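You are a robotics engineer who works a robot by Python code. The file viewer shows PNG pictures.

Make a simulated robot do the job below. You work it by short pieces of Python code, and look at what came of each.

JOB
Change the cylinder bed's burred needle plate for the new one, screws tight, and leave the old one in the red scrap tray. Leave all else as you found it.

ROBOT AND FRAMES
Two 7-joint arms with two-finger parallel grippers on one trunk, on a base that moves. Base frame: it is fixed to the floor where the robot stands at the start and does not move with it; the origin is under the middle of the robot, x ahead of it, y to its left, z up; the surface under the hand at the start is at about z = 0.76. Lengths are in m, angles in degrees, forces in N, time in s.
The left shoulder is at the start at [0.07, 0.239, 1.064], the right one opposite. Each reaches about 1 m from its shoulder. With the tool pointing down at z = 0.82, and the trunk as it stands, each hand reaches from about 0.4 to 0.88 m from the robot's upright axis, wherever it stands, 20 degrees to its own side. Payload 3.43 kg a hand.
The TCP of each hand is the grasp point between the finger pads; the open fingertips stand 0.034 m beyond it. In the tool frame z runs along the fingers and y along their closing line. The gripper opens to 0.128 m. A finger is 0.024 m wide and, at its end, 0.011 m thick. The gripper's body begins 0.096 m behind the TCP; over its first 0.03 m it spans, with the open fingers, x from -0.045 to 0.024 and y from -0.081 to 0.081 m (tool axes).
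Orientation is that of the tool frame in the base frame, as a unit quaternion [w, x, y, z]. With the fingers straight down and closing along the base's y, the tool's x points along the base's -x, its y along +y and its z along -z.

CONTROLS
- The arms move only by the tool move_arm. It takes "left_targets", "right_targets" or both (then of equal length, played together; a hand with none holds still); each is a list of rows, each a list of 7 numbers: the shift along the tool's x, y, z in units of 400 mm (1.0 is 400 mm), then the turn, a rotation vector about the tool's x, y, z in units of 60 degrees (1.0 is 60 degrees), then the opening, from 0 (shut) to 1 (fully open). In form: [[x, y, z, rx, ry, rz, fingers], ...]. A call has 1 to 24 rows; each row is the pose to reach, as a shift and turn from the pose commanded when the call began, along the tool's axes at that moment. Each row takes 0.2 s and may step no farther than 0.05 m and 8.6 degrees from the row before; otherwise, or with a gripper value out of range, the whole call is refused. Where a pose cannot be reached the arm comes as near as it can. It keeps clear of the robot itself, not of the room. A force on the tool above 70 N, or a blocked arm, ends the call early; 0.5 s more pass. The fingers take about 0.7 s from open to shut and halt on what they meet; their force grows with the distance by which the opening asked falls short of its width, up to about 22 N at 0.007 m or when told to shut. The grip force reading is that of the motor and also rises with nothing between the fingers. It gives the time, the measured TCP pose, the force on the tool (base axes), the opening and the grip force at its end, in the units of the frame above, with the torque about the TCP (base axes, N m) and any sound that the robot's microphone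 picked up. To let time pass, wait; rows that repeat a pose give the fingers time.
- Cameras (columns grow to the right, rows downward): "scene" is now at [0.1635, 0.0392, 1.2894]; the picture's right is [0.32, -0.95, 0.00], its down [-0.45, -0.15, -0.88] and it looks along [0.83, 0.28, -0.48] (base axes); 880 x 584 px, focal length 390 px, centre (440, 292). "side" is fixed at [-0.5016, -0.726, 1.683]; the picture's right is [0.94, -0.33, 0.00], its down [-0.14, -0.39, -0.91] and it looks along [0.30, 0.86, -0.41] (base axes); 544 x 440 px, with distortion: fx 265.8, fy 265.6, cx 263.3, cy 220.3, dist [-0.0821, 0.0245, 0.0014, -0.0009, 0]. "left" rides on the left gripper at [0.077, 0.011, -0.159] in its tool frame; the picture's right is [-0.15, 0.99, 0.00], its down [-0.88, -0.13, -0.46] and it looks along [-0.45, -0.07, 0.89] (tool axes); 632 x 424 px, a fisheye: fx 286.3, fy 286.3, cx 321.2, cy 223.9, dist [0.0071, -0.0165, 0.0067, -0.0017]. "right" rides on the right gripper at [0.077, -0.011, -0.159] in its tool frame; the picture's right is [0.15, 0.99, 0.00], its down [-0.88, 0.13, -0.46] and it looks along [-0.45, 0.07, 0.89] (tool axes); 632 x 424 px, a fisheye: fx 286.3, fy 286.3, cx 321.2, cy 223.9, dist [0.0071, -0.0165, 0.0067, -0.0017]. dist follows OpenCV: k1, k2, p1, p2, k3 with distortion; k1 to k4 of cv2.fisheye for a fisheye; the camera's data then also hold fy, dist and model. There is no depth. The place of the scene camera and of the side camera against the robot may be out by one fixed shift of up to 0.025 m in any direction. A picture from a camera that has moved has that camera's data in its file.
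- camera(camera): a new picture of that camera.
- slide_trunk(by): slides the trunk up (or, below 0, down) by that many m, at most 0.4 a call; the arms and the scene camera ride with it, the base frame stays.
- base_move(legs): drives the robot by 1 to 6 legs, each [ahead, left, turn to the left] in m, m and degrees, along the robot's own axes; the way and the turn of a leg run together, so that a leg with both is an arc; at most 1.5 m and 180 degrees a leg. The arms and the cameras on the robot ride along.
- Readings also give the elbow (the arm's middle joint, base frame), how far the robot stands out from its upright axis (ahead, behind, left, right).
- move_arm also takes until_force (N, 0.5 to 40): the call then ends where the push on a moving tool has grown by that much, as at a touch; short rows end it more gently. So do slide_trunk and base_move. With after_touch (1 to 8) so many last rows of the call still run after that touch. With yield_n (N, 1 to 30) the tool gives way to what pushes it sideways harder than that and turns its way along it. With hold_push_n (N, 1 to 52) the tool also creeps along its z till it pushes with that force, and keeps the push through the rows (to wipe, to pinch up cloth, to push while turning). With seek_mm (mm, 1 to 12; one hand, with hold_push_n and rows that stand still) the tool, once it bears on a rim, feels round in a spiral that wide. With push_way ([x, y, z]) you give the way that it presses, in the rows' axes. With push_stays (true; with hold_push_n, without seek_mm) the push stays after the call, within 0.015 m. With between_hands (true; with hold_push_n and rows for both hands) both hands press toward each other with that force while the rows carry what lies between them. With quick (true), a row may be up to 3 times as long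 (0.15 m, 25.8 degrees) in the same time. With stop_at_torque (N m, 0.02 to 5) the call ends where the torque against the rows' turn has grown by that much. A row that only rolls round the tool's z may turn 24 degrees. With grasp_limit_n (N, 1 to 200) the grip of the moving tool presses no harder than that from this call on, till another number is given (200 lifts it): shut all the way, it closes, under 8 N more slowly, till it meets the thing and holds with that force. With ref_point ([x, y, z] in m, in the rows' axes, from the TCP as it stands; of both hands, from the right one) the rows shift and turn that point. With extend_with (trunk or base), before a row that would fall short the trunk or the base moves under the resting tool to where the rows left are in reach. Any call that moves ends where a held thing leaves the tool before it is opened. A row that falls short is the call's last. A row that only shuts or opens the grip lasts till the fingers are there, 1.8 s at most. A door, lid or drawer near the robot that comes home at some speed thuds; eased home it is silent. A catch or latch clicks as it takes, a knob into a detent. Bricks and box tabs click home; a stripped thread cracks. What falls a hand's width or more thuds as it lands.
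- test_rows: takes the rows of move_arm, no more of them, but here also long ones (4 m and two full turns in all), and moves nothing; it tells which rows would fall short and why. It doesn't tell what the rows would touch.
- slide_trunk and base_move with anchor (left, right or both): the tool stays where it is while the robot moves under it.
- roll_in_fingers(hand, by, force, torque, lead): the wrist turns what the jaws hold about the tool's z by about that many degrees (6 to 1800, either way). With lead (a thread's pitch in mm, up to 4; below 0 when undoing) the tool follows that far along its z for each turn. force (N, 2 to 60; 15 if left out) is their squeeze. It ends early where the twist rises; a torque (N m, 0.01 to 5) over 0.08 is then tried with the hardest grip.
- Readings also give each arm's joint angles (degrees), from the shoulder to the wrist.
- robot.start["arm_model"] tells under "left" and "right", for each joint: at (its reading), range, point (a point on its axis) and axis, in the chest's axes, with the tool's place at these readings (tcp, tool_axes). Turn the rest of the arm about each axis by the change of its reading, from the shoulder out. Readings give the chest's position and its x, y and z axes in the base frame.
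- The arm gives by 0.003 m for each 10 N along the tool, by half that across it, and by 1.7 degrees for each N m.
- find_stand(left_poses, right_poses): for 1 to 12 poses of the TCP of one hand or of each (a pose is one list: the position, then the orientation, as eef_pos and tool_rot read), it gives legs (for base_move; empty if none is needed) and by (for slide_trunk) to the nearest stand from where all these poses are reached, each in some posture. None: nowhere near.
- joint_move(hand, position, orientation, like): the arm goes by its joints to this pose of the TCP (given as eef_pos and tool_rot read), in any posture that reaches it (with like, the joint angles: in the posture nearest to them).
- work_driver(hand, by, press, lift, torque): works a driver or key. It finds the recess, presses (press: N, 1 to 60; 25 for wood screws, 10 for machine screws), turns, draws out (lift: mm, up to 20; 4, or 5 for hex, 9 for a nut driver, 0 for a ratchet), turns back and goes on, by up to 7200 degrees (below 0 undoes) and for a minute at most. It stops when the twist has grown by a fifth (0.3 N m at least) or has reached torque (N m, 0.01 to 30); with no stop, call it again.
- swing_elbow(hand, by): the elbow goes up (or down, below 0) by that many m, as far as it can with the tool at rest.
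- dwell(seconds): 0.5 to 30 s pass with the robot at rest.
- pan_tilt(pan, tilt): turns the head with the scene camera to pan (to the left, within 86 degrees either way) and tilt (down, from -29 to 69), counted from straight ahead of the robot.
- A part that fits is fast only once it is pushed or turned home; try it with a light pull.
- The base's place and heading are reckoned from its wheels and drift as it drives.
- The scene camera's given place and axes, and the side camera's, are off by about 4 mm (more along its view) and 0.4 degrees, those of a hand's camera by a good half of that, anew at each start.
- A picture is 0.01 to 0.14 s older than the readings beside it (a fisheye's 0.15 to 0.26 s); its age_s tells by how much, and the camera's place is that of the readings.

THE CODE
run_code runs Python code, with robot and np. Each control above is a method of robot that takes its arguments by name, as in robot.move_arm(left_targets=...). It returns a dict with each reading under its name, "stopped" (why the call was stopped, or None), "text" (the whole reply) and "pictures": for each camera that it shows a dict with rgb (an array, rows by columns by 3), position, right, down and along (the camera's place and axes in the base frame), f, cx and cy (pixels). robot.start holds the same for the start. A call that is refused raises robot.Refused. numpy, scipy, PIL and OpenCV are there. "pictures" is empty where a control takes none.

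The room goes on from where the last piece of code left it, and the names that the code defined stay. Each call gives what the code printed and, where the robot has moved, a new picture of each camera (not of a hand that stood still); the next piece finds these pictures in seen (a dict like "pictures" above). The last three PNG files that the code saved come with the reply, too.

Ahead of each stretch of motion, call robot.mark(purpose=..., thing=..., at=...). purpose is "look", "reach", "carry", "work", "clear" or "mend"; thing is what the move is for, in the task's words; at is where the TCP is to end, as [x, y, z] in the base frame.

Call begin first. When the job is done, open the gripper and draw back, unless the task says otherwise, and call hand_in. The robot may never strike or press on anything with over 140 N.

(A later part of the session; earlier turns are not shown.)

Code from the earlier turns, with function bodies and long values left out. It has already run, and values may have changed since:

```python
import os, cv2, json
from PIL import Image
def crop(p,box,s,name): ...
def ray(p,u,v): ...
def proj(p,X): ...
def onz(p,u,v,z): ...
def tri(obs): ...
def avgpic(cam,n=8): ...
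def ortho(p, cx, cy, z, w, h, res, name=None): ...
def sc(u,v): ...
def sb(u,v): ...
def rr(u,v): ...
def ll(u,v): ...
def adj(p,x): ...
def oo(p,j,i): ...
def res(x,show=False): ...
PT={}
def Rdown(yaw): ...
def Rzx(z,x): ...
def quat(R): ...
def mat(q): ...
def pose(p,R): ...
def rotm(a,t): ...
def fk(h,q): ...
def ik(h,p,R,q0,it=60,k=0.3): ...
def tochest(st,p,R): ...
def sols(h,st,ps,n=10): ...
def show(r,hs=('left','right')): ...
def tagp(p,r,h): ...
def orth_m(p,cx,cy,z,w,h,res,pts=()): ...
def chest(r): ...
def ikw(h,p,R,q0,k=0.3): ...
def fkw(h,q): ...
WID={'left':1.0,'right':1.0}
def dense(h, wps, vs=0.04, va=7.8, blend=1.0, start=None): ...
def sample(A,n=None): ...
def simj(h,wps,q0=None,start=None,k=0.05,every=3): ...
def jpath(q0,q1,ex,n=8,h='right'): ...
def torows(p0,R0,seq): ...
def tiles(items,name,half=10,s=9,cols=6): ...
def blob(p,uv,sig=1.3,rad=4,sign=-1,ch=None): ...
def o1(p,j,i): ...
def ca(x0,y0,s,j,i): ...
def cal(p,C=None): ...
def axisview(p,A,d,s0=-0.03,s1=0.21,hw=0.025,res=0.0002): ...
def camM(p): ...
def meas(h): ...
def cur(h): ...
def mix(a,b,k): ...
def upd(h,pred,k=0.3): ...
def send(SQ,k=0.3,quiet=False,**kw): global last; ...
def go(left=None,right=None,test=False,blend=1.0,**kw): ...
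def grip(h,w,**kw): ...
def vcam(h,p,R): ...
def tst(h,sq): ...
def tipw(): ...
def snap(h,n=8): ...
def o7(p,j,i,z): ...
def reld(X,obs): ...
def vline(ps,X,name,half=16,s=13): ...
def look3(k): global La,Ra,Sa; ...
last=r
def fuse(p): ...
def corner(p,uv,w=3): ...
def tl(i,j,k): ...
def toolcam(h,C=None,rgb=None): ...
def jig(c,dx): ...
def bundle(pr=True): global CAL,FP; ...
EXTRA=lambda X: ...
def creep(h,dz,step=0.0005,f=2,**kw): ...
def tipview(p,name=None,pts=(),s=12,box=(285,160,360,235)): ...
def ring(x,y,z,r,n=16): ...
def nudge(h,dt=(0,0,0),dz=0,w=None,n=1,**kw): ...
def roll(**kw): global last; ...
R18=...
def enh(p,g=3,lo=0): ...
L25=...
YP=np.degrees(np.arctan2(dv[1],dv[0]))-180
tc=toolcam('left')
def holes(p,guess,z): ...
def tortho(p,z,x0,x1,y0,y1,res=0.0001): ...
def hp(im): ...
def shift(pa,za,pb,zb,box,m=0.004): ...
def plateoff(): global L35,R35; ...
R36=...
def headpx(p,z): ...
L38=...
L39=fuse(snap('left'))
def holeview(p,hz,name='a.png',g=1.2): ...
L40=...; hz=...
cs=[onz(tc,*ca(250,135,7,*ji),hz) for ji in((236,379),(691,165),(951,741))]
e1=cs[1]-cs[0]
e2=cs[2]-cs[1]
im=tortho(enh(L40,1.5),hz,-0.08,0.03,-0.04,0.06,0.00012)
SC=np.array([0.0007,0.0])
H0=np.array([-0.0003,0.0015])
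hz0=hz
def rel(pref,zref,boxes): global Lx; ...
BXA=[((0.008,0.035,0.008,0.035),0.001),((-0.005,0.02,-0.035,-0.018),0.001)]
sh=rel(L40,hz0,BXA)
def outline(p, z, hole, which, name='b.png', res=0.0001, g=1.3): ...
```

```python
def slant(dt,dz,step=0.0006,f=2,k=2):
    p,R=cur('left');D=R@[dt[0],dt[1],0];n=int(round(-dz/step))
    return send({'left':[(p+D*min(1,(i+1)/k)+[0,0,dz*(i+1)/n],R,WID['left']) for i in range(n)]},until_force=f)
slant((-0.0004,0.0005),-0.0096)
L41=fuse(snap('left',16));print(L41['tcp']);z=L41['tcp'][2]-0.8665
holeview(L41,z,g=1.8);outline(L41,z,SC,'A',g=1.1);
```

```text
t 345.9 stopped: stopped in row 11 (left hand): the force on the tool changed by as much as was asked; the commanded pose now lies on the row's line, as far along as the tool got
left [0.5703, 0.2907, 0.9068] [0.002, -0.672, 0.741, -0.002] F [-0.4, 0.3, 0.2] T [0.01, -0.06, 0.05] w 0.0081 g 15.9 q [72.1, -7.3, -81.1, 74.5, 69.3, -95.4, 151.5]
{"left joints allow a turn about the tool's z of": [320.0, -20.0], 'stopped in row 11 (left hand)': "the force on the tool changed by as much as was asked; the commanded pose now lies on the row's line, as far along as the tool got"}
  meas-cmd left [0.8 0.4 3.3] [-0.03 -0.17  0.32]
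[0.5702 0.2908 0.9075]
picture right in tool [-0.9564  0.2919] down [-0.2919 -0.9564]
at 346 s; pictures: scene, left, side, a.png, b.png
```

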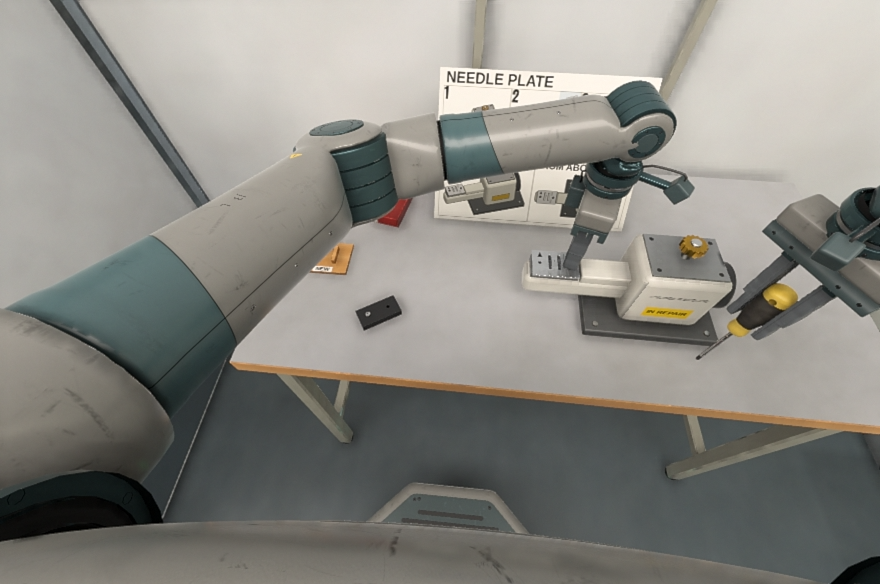

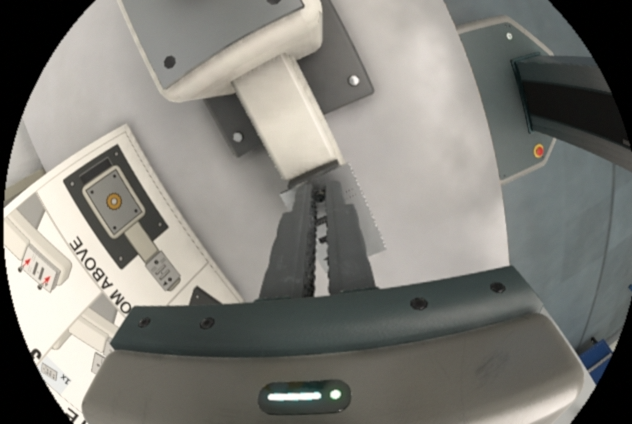

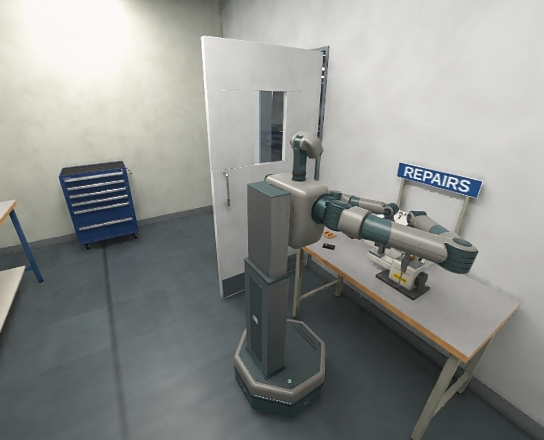

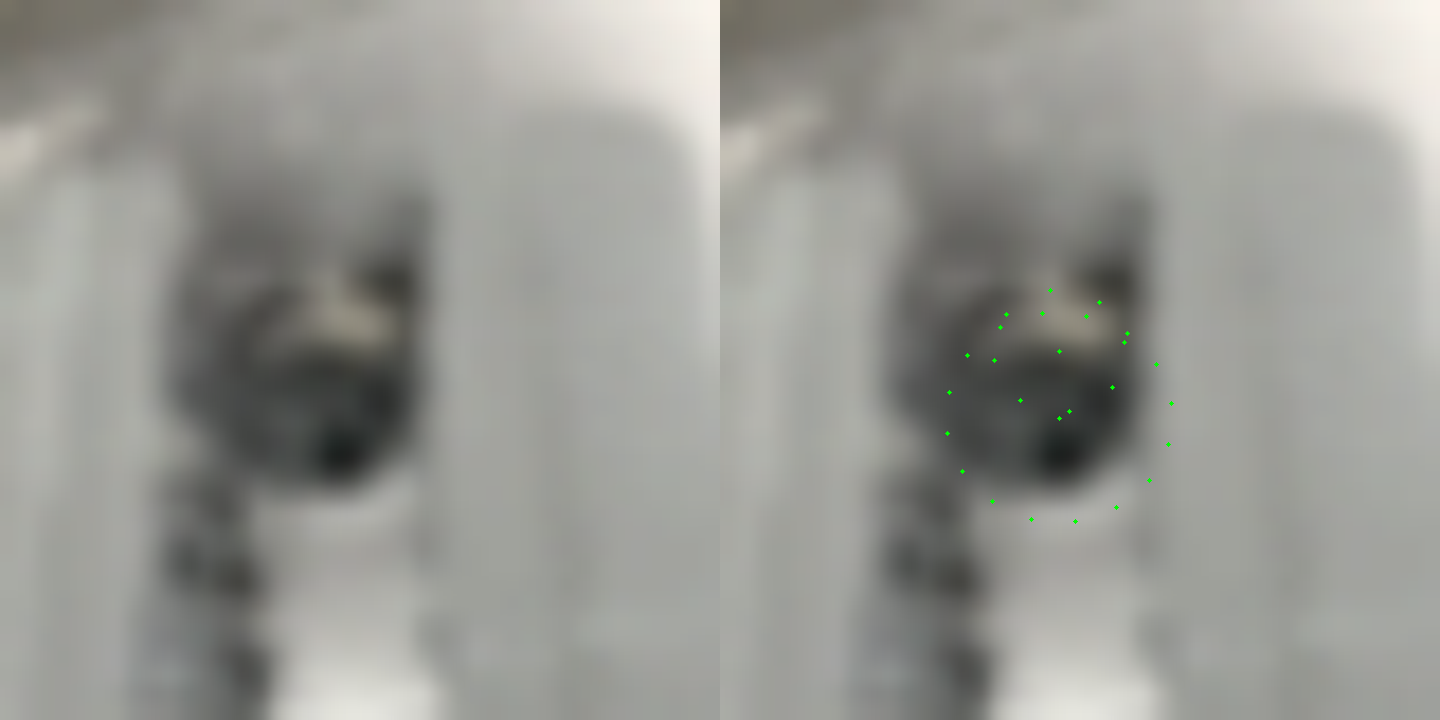

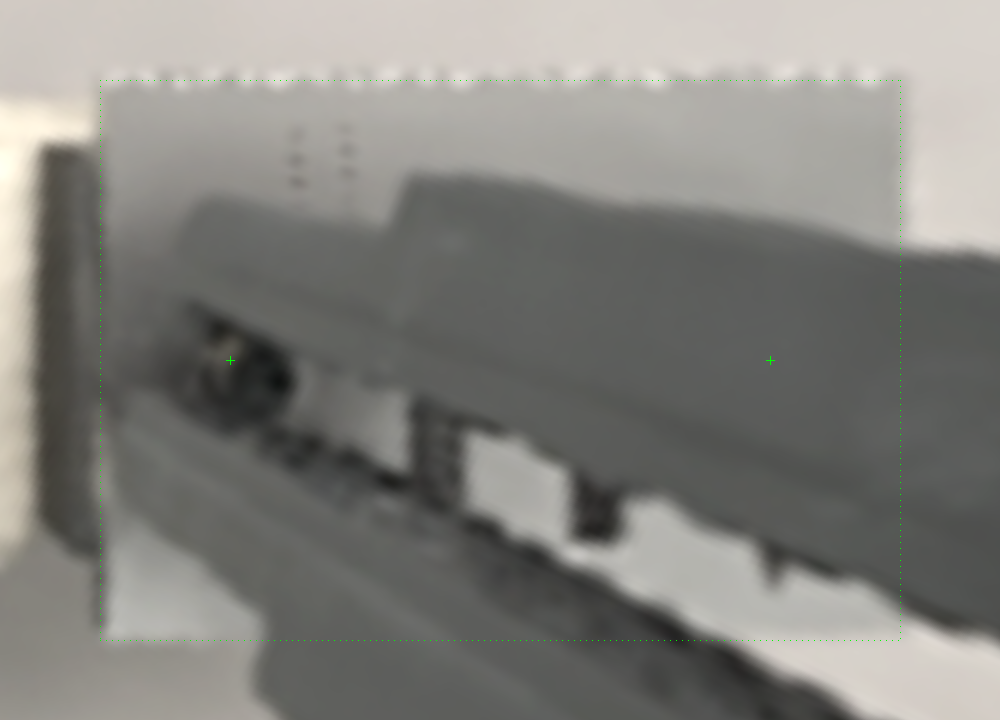

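```python
robot.mark(purpose='work',thing='inner needle plate screw',at=[0.5705,0.29,0.9036])
roll(by=1560,lead=0.8,force=15)
L42=fuse(snap('left',16));R42=snap('right',16);print(L42['tcp']);z=L42['tcp'][2]-0.8665
tipview(L42,'a.png',ring(0,0,0.0337,.0045));outline(L42,z,(0,0),'A',g=1.1)
tiles([(n,p,proj(cal(p),PT['sA'])) for n,p in(('R',R36),('R',R42))],'c.png',30,10,2)
```

```text
t 399.1 stopped: None
left [0.5694, 0.2884, 0.9035] [-0.005, 0.95, -0.311, -0.004] F [-0.3, -0.3, -0.2] T [0.01, 0.01, 0.01] w 0.0151 g 0.1 q [71.1, -8.1, -80.3, 73.3, 68.2, -96.6, -149.9]
{'left_mean force': [0.63, 0.6, 0.29], 'right_mean force': [-0.02, -0.03, -1.07], 'fingers rolled': 1560.0, 'strokes': 9}
, tilt: [5.1, 56.1]
fingers rolled: 1560.0
strokes: 9
[0.5697 0.2884 0.904 ]
picture right in tool [-0.7393 -0.6734] down [ 0.6734 -0.7393]
at 399 s; pictures: scene, left, side, a.png, b.png, c.png
```

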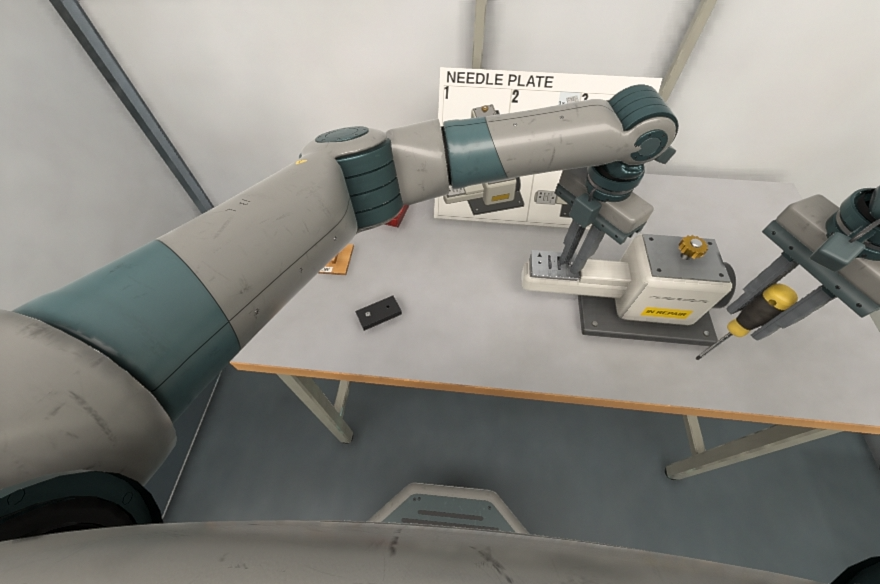

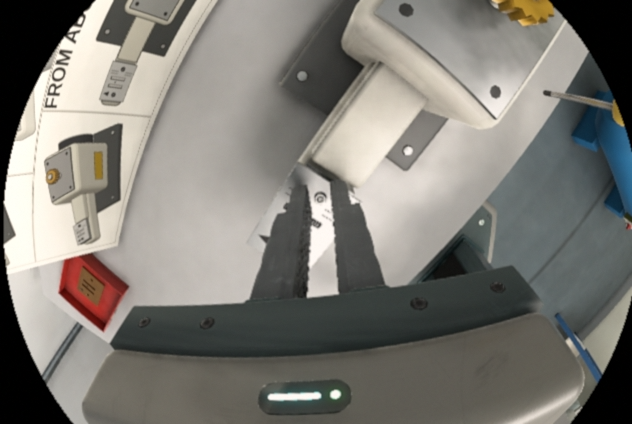

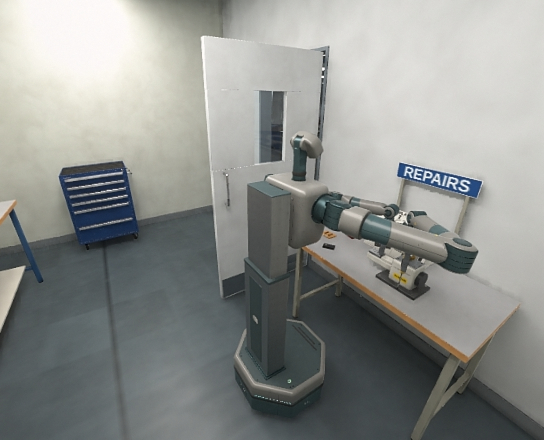

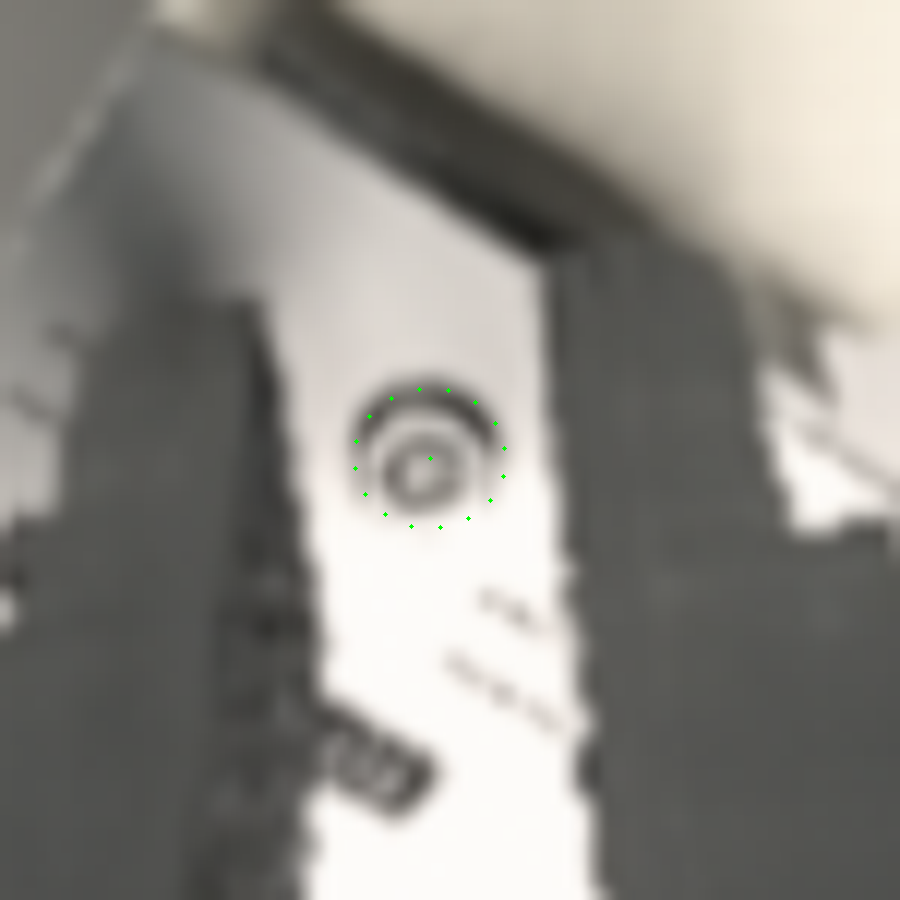

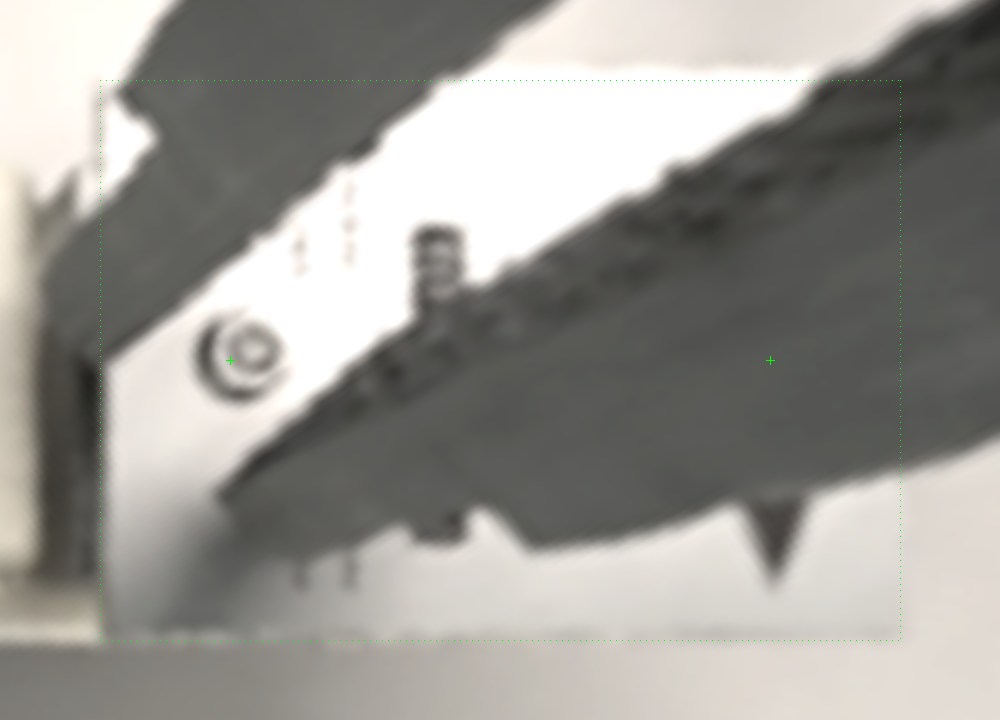

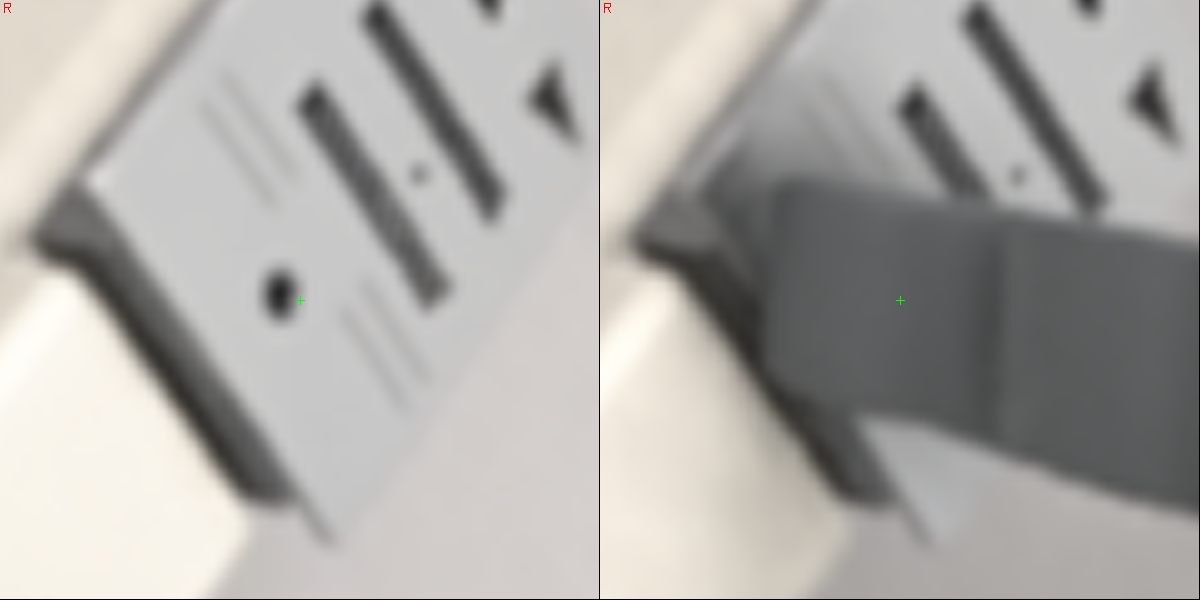

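```python
p,R=cur('left');RH2=Rdown(-110);LH=np.array([0.4165,0.6262,0.8205])
robot.mark(purpose='reach',thing='outer needle plate screw',at=[0.4165,0.6262,0.811])
wl=[(p+[0,0,0.025],R,0.0151,0.012),([0.46,0.52,0.92],Rdown(-145),0.019),(LH+[0,0,0.025],RH2,0.019),(LH,RH2,0.019,0.012)]
if go(left=wl,test=True):
    go(left=wl)
    L43=fuse(snap('left'));R43=snap('right',24);hz=L43['tcp'][2]-0.7743-0.0025;print(L43['tcp'])
    X=headpx(L43,hz);tipview(enh(L43,1.5),'a.png',ring(X[0],X[1],hz,.0045))
    tiles([(n,p,proj(cal(p),PT['sA'])) for n,p in(('1.9 turns out',R18),('now',R43))],'c.png',20,15,2)
```

```text
20 rows: every row is in reach
t 404.0 stopped: None
left [0.4161, 0.6247, 0.8206] [0.002, 0.818, 0.576, -0.002] F [0.1, -1.0, 0.7] T [0.0, 0.01, 0.0] w 0.0181 g 0.1 q [57.0, 41.8, -79.2, 117.2, 63.1, -90.1, -49.1]
{"left joints allow a turn about the tool's z of": [130.0, -240.0]}
  meas-cmd left [-0.4 -1.5  0.1] [-0.32  0.06  0.3 ]
[0.4158 0.6245 0.8214]
head [319.5243 193.8003] [-1.103  -0.8271 44.6207]
at 404 s; pictures: scene, left, side, a.png, c.png
```

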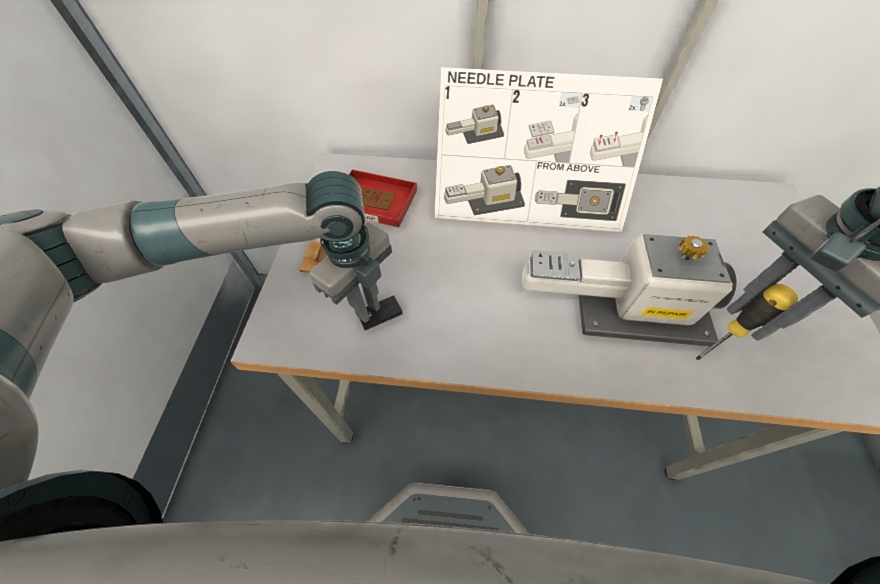

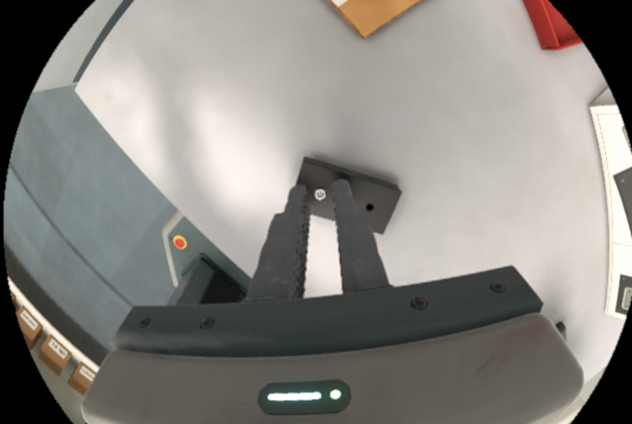

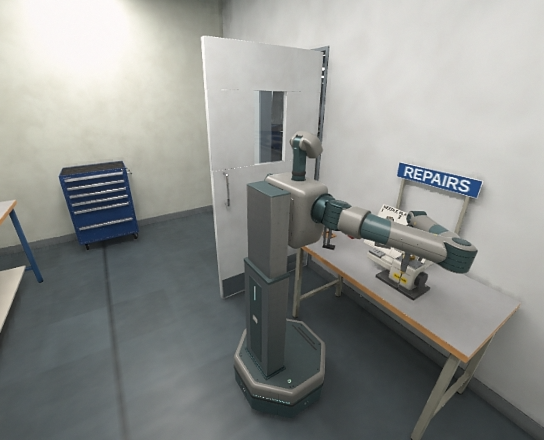

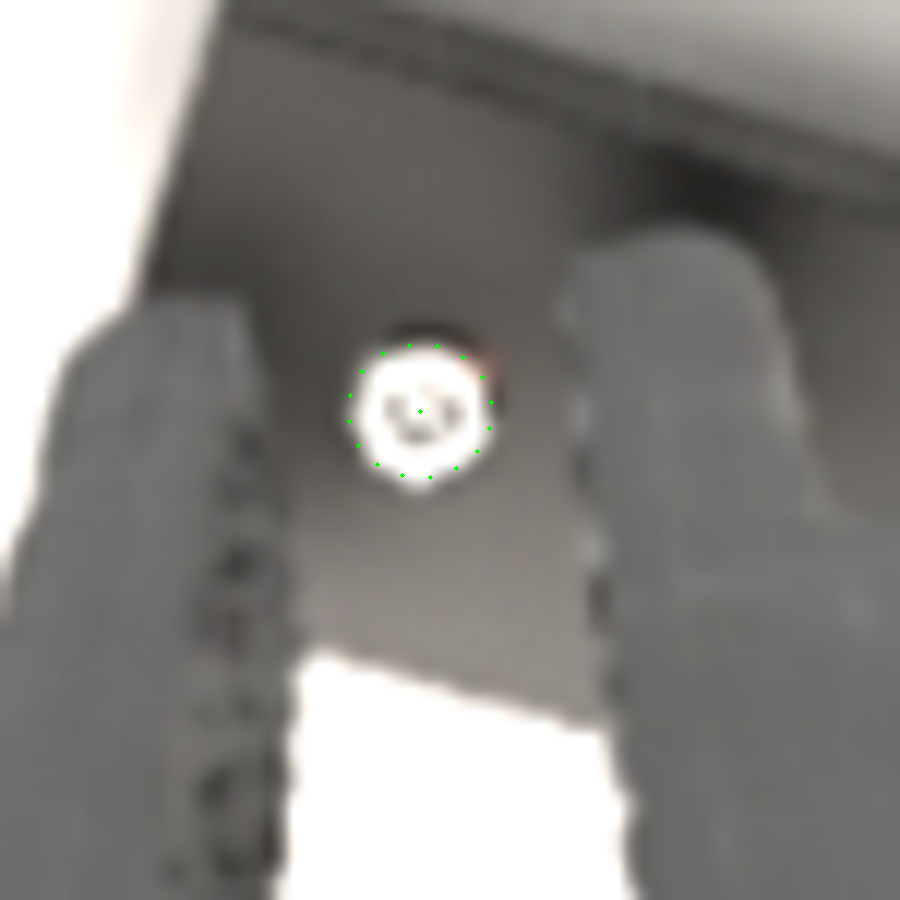

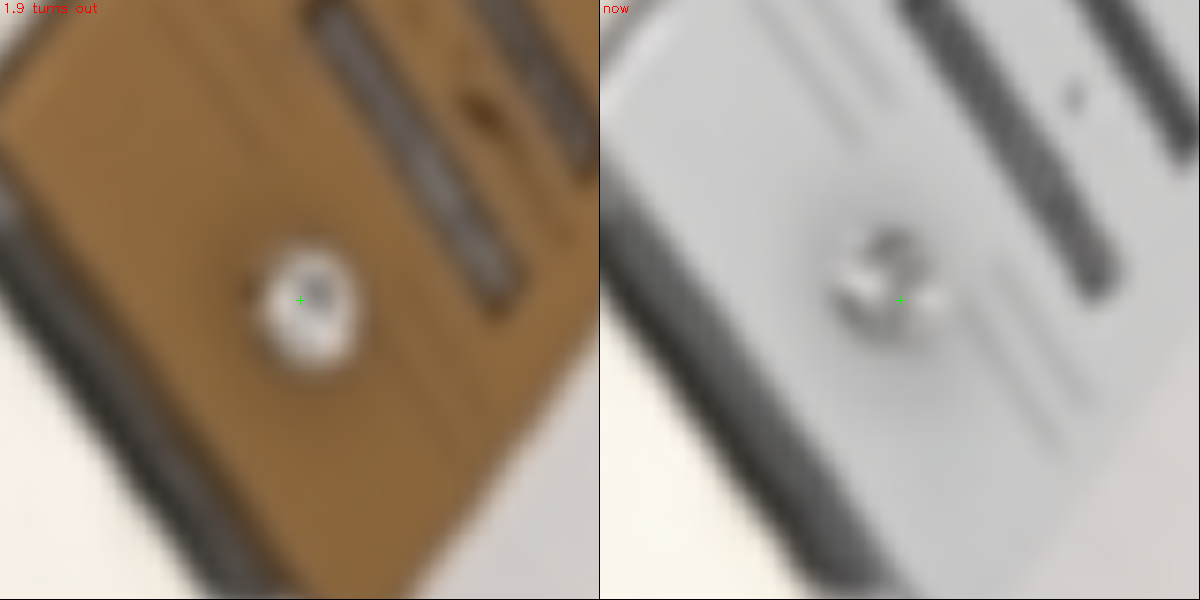

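```python
nudge('left',(-0.0008,-0.0007,0),-0.0065,n=2)
L44=fuse(snap('left'));hz=L44['tcp'][2]-0.7743-0.0025
X=headpx(L44,hz)+[0.0005,0,0]
if np.hypot(X[0],X[1])<0.002:
    slant(X,-0.007,step=0.0007)
    L45=fuse(snap('left'));print(L45['tcp']);X=headpx(L45,0.0337);tipview(enh(L45,1.3),'a.png',ring(0,0,.0337,.0045))
```

```text
t 404.9 stopped: None
left [0.415, 0.6247, 0.8146] [0.002, 0.818, 0.576, -0.002] F [-0.6, 0.4, 0.3] T [-0.03, -0.05, 0.0] w 0.0181 g 0.1 q [56.5, 41.7, -79.5, 116.8, 62.5, -89.6, -49.2]
{"left joints allow a turn about the tool's z of": [130.0, -240.0]}
  meas-cmd left [-0.4 -0.5  0.6] [-0.22  0.04  0.21]
head [319.1117 195.3708] [ 0.3251 -0.873  37.8333]
t 406.9 stopped: stopped in row 8 (left hand): the force on the tool changed by as much as was asked; the commanded pose now lies on the row's line, as far along as the tool got
left [0.415, 0.6258, 0.8095] [0.002, 0.818, 0.576, -0.002] F [0.2, 0.6, 0.4] T [0.02, -0.02, -0.05] w 0.0181 g 0.0 q [56.2, 41.8, -79.6, 116.5, 62.1, -89.3, -49.5]
{"left joints allow a turn about the tool's z of": [130.0, -240.0], 'stopped in row 8 (left hand)': "the force on the tool changed by as much as was asked; the commanded pose now lies on the row's line, as far along as the tool got"}
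  meas-cmd left [ 0.2 -0.3  2.3] [-0.16  0.03  0.15]
[0.4153 0.6257 0.8101]
head [320.4627 198.6179] [-0.683  -0.0096 33.7   ]
at 407 s; pictures: scene, left, side, a.png
```

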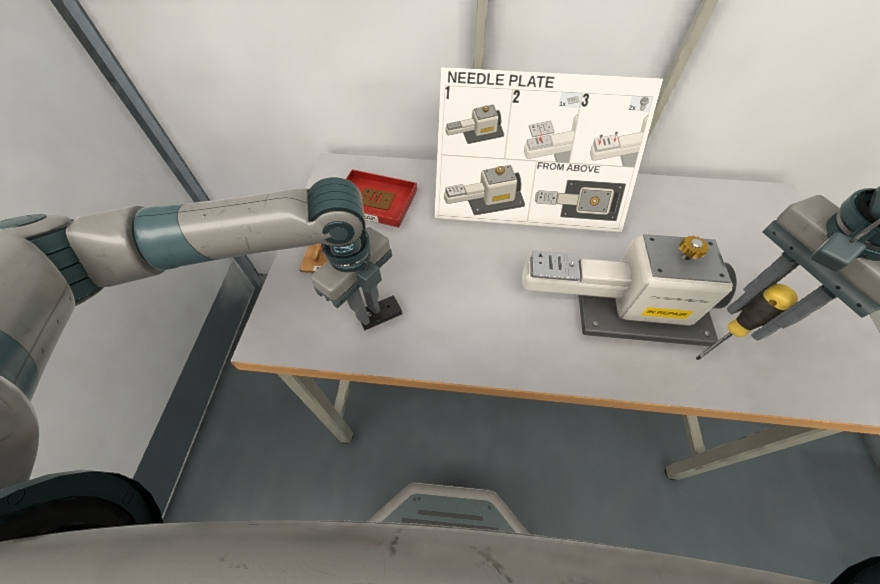

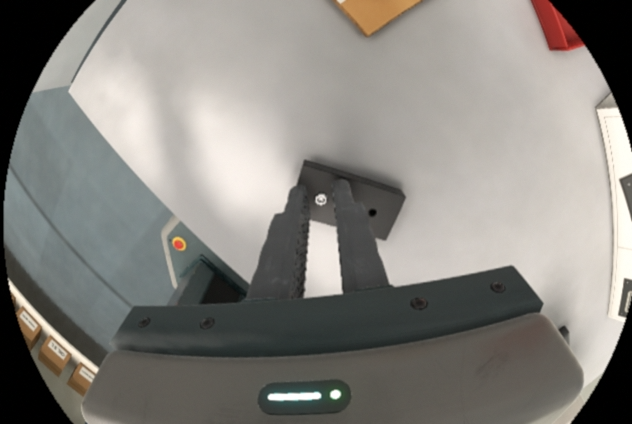

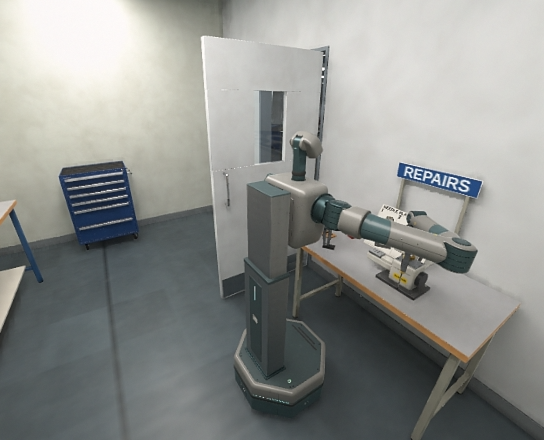

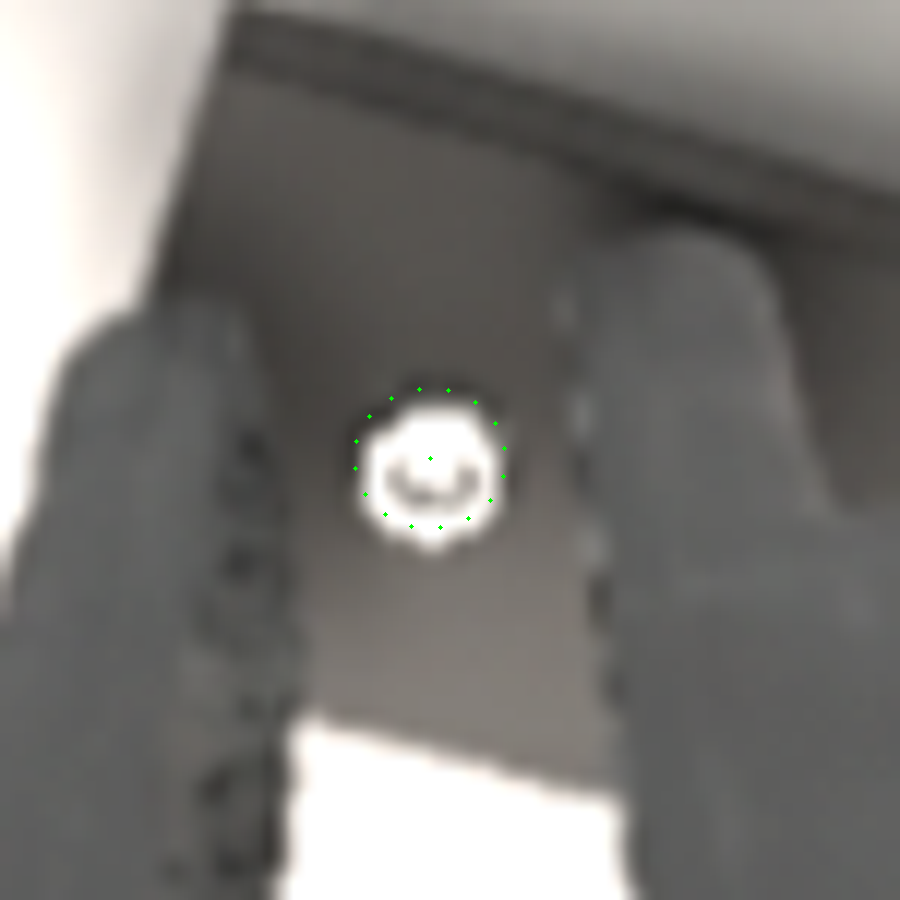

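```python
grip('left',0)
L46=fuse(snap('left'))
p,R=cur('left');RI=Rdown(11);HB=np.array([0.5601,0.3420,0.9028+0.017])
robot.mark(purpose='carry',thing='outer needle plate screw',at=[*HB[:2],0.907])
wl=[(p+[0,0,0.012],R,0,0.004),(p+[0,0,0.04],Rdown(-100),0,0.015),([0.49,0.50,0.935],Rdown(-40),0,0.025),(HB+[-0.004,0.015,0.02],RI,0,0.025),(HB,RI,0,0.01)]
if 0.0075<last['left_width']<0.0095 and go(left=wl,test=True):
    go(left=wl)
    L47=fuse(snap('left',20));hz=L47['tcp'][2]-0.8665;print(L47['tcp'])
    holeview(L47,hz,g=1.4);outline(L47,hz,(0,0),'B',g=1.1)
    Image.fromarray(np.hstack([tipview(enh(p,g),None,ring(0,0,0.0337,.0045),s=14,box=(308,178,334,212)) for p,g in((L39,2),(L45,1.1),(L46,1.5),(L47,1.5))])).save('c.png')
```

```text
t 407.4 stopped: None
left [0.4148, 0.6259, 0.8098] [0.002, 0.818, 0.576, -0.002] F [-0.3, 1.2, 2.7] T [0.01, 0.0, -0.01] w 0.008 g 9.9 q [56.2, 41.8, -79.6, 116.5, 62.1, -89.3, -49.5]
{'left_mean force': [-0.15, 0.48, 0.23], 'right_mean force': [-0.02, 0.09, -0.8], "left joints allow a turn about the tool's z of": [130.0, -240.0]}
  meas-cmd left [-0.2  0.1  0.3] [-0.  0.  0.]
24 rows: every row is in reach
t 413.3 stopped: None
left [0.5575, 0.3416, 0.9199] [0.001, -0.094, 0.996, 0.002] F [-0.4, -0.1, -0.4] T [0.02, 0.02, -0.02] w 0.0079 g 16.9 q [71.4, -0.3, -78.7, 83.5, 69.6, -98.7, 78.8]
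{"left joints allow a turn about the tool's z of": [250.0, -100.0]}
  meas-cmd left [-2.6 -0.4  0.1] [ 0.24 -0.09 -0.22]
[0.5584 0.3423 0.92  ]
picture right in tool [0.011  0.9999] down [-0.9999  0.011 ]
at 413 s; pictures: scene, left, side, a.png, b.png, c.png
```

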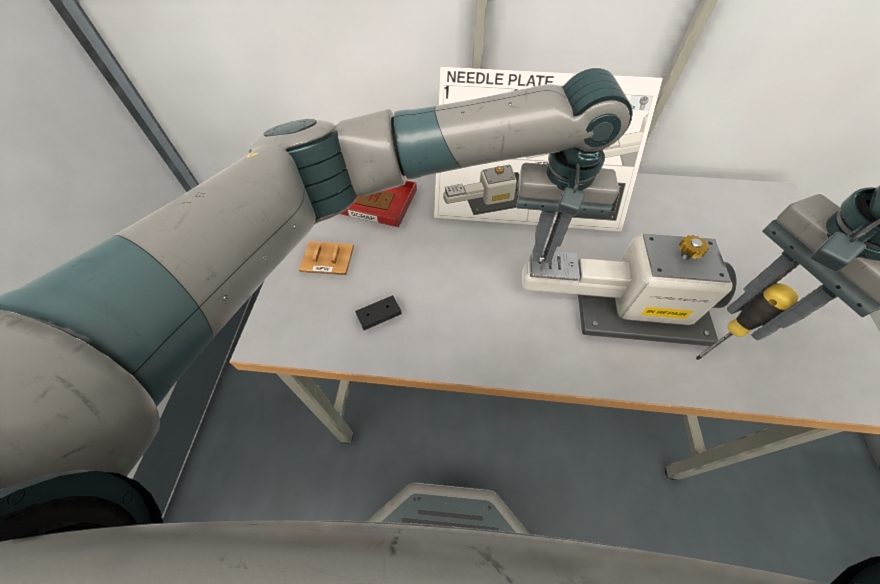

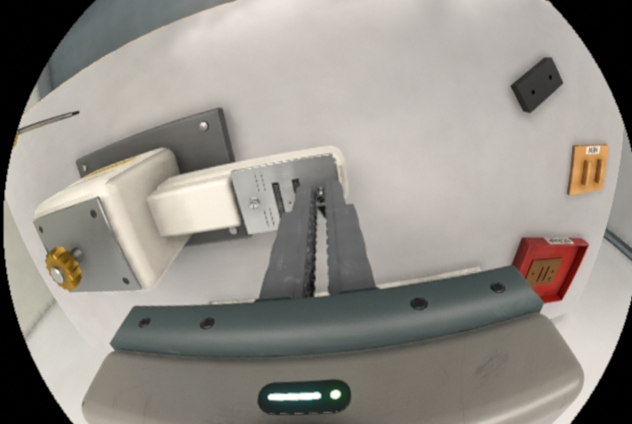

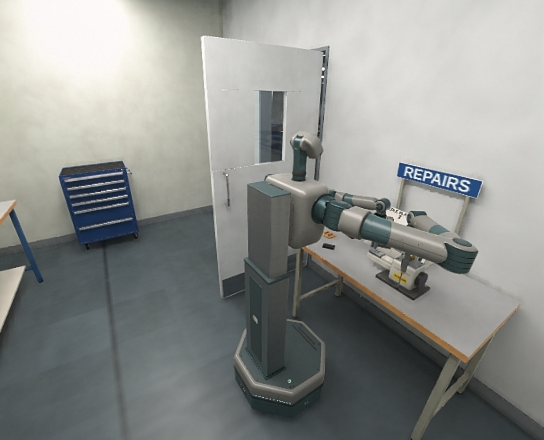

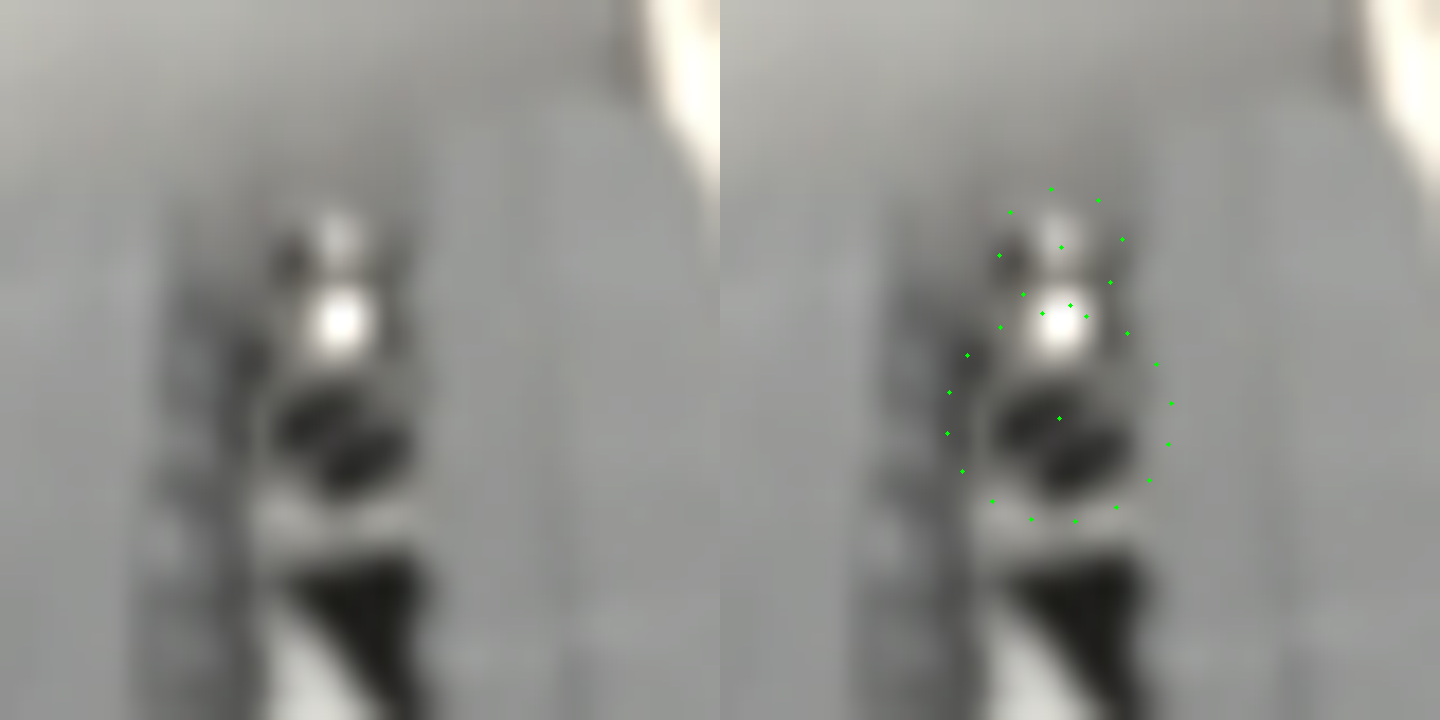

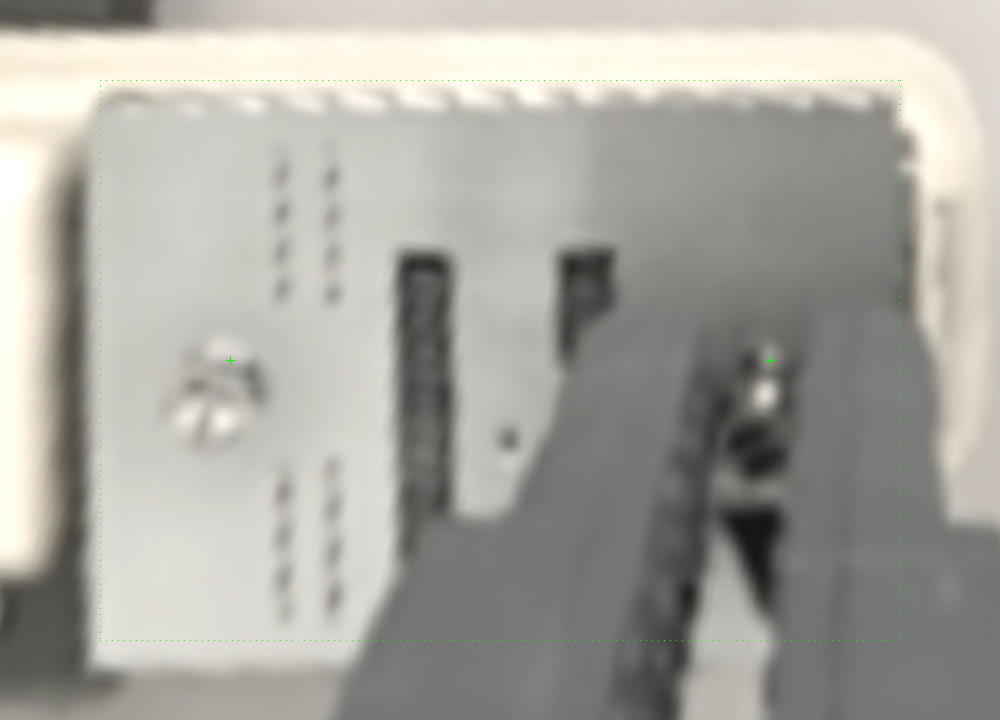

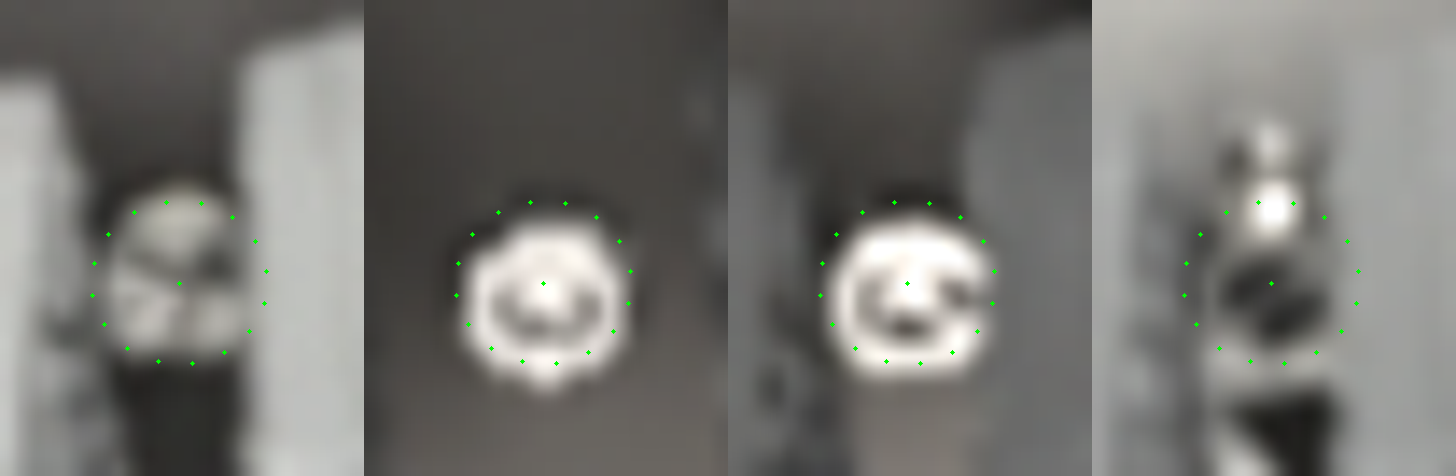

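```python
SC=np.array([-0.0001,0.0])
nudge('left',(-0.002,-0.0009,0),-0.0065,n=3)
L48=fuse(snap('left',16));hz=L48['tcp'][2]-0.8665;print(L48['tcp'])
holeview(L48,hz,g=1.4);outline(L48,hz,SC,'B',g=1.1);
```

```text
t 414.2 stopped: None
left [0.5615, 0.341, 0.914] [0.0, -0.095, 0.995, 0.002] F [0.1, -0.2, -0.5] T [0.02, 0.02, -0.03] w 0.0079 g 16.6 q [71.0, -0.5, -78.9, 82.5, 69.2, -98.2, 78.1]
{"left joints allow a turn about the tool's z of": [250.0, -100.0]}
  meas-cmd left [ 0.  -0.4  0.7] [ 0.16  0.05 -0.03]
[0.5614 0.3414 0.9143]
picture right in tool [0.0099 1.    ] down [-1.      0.0099]
at 414 s; pictures: scene, left, side, a.png, b.png
```

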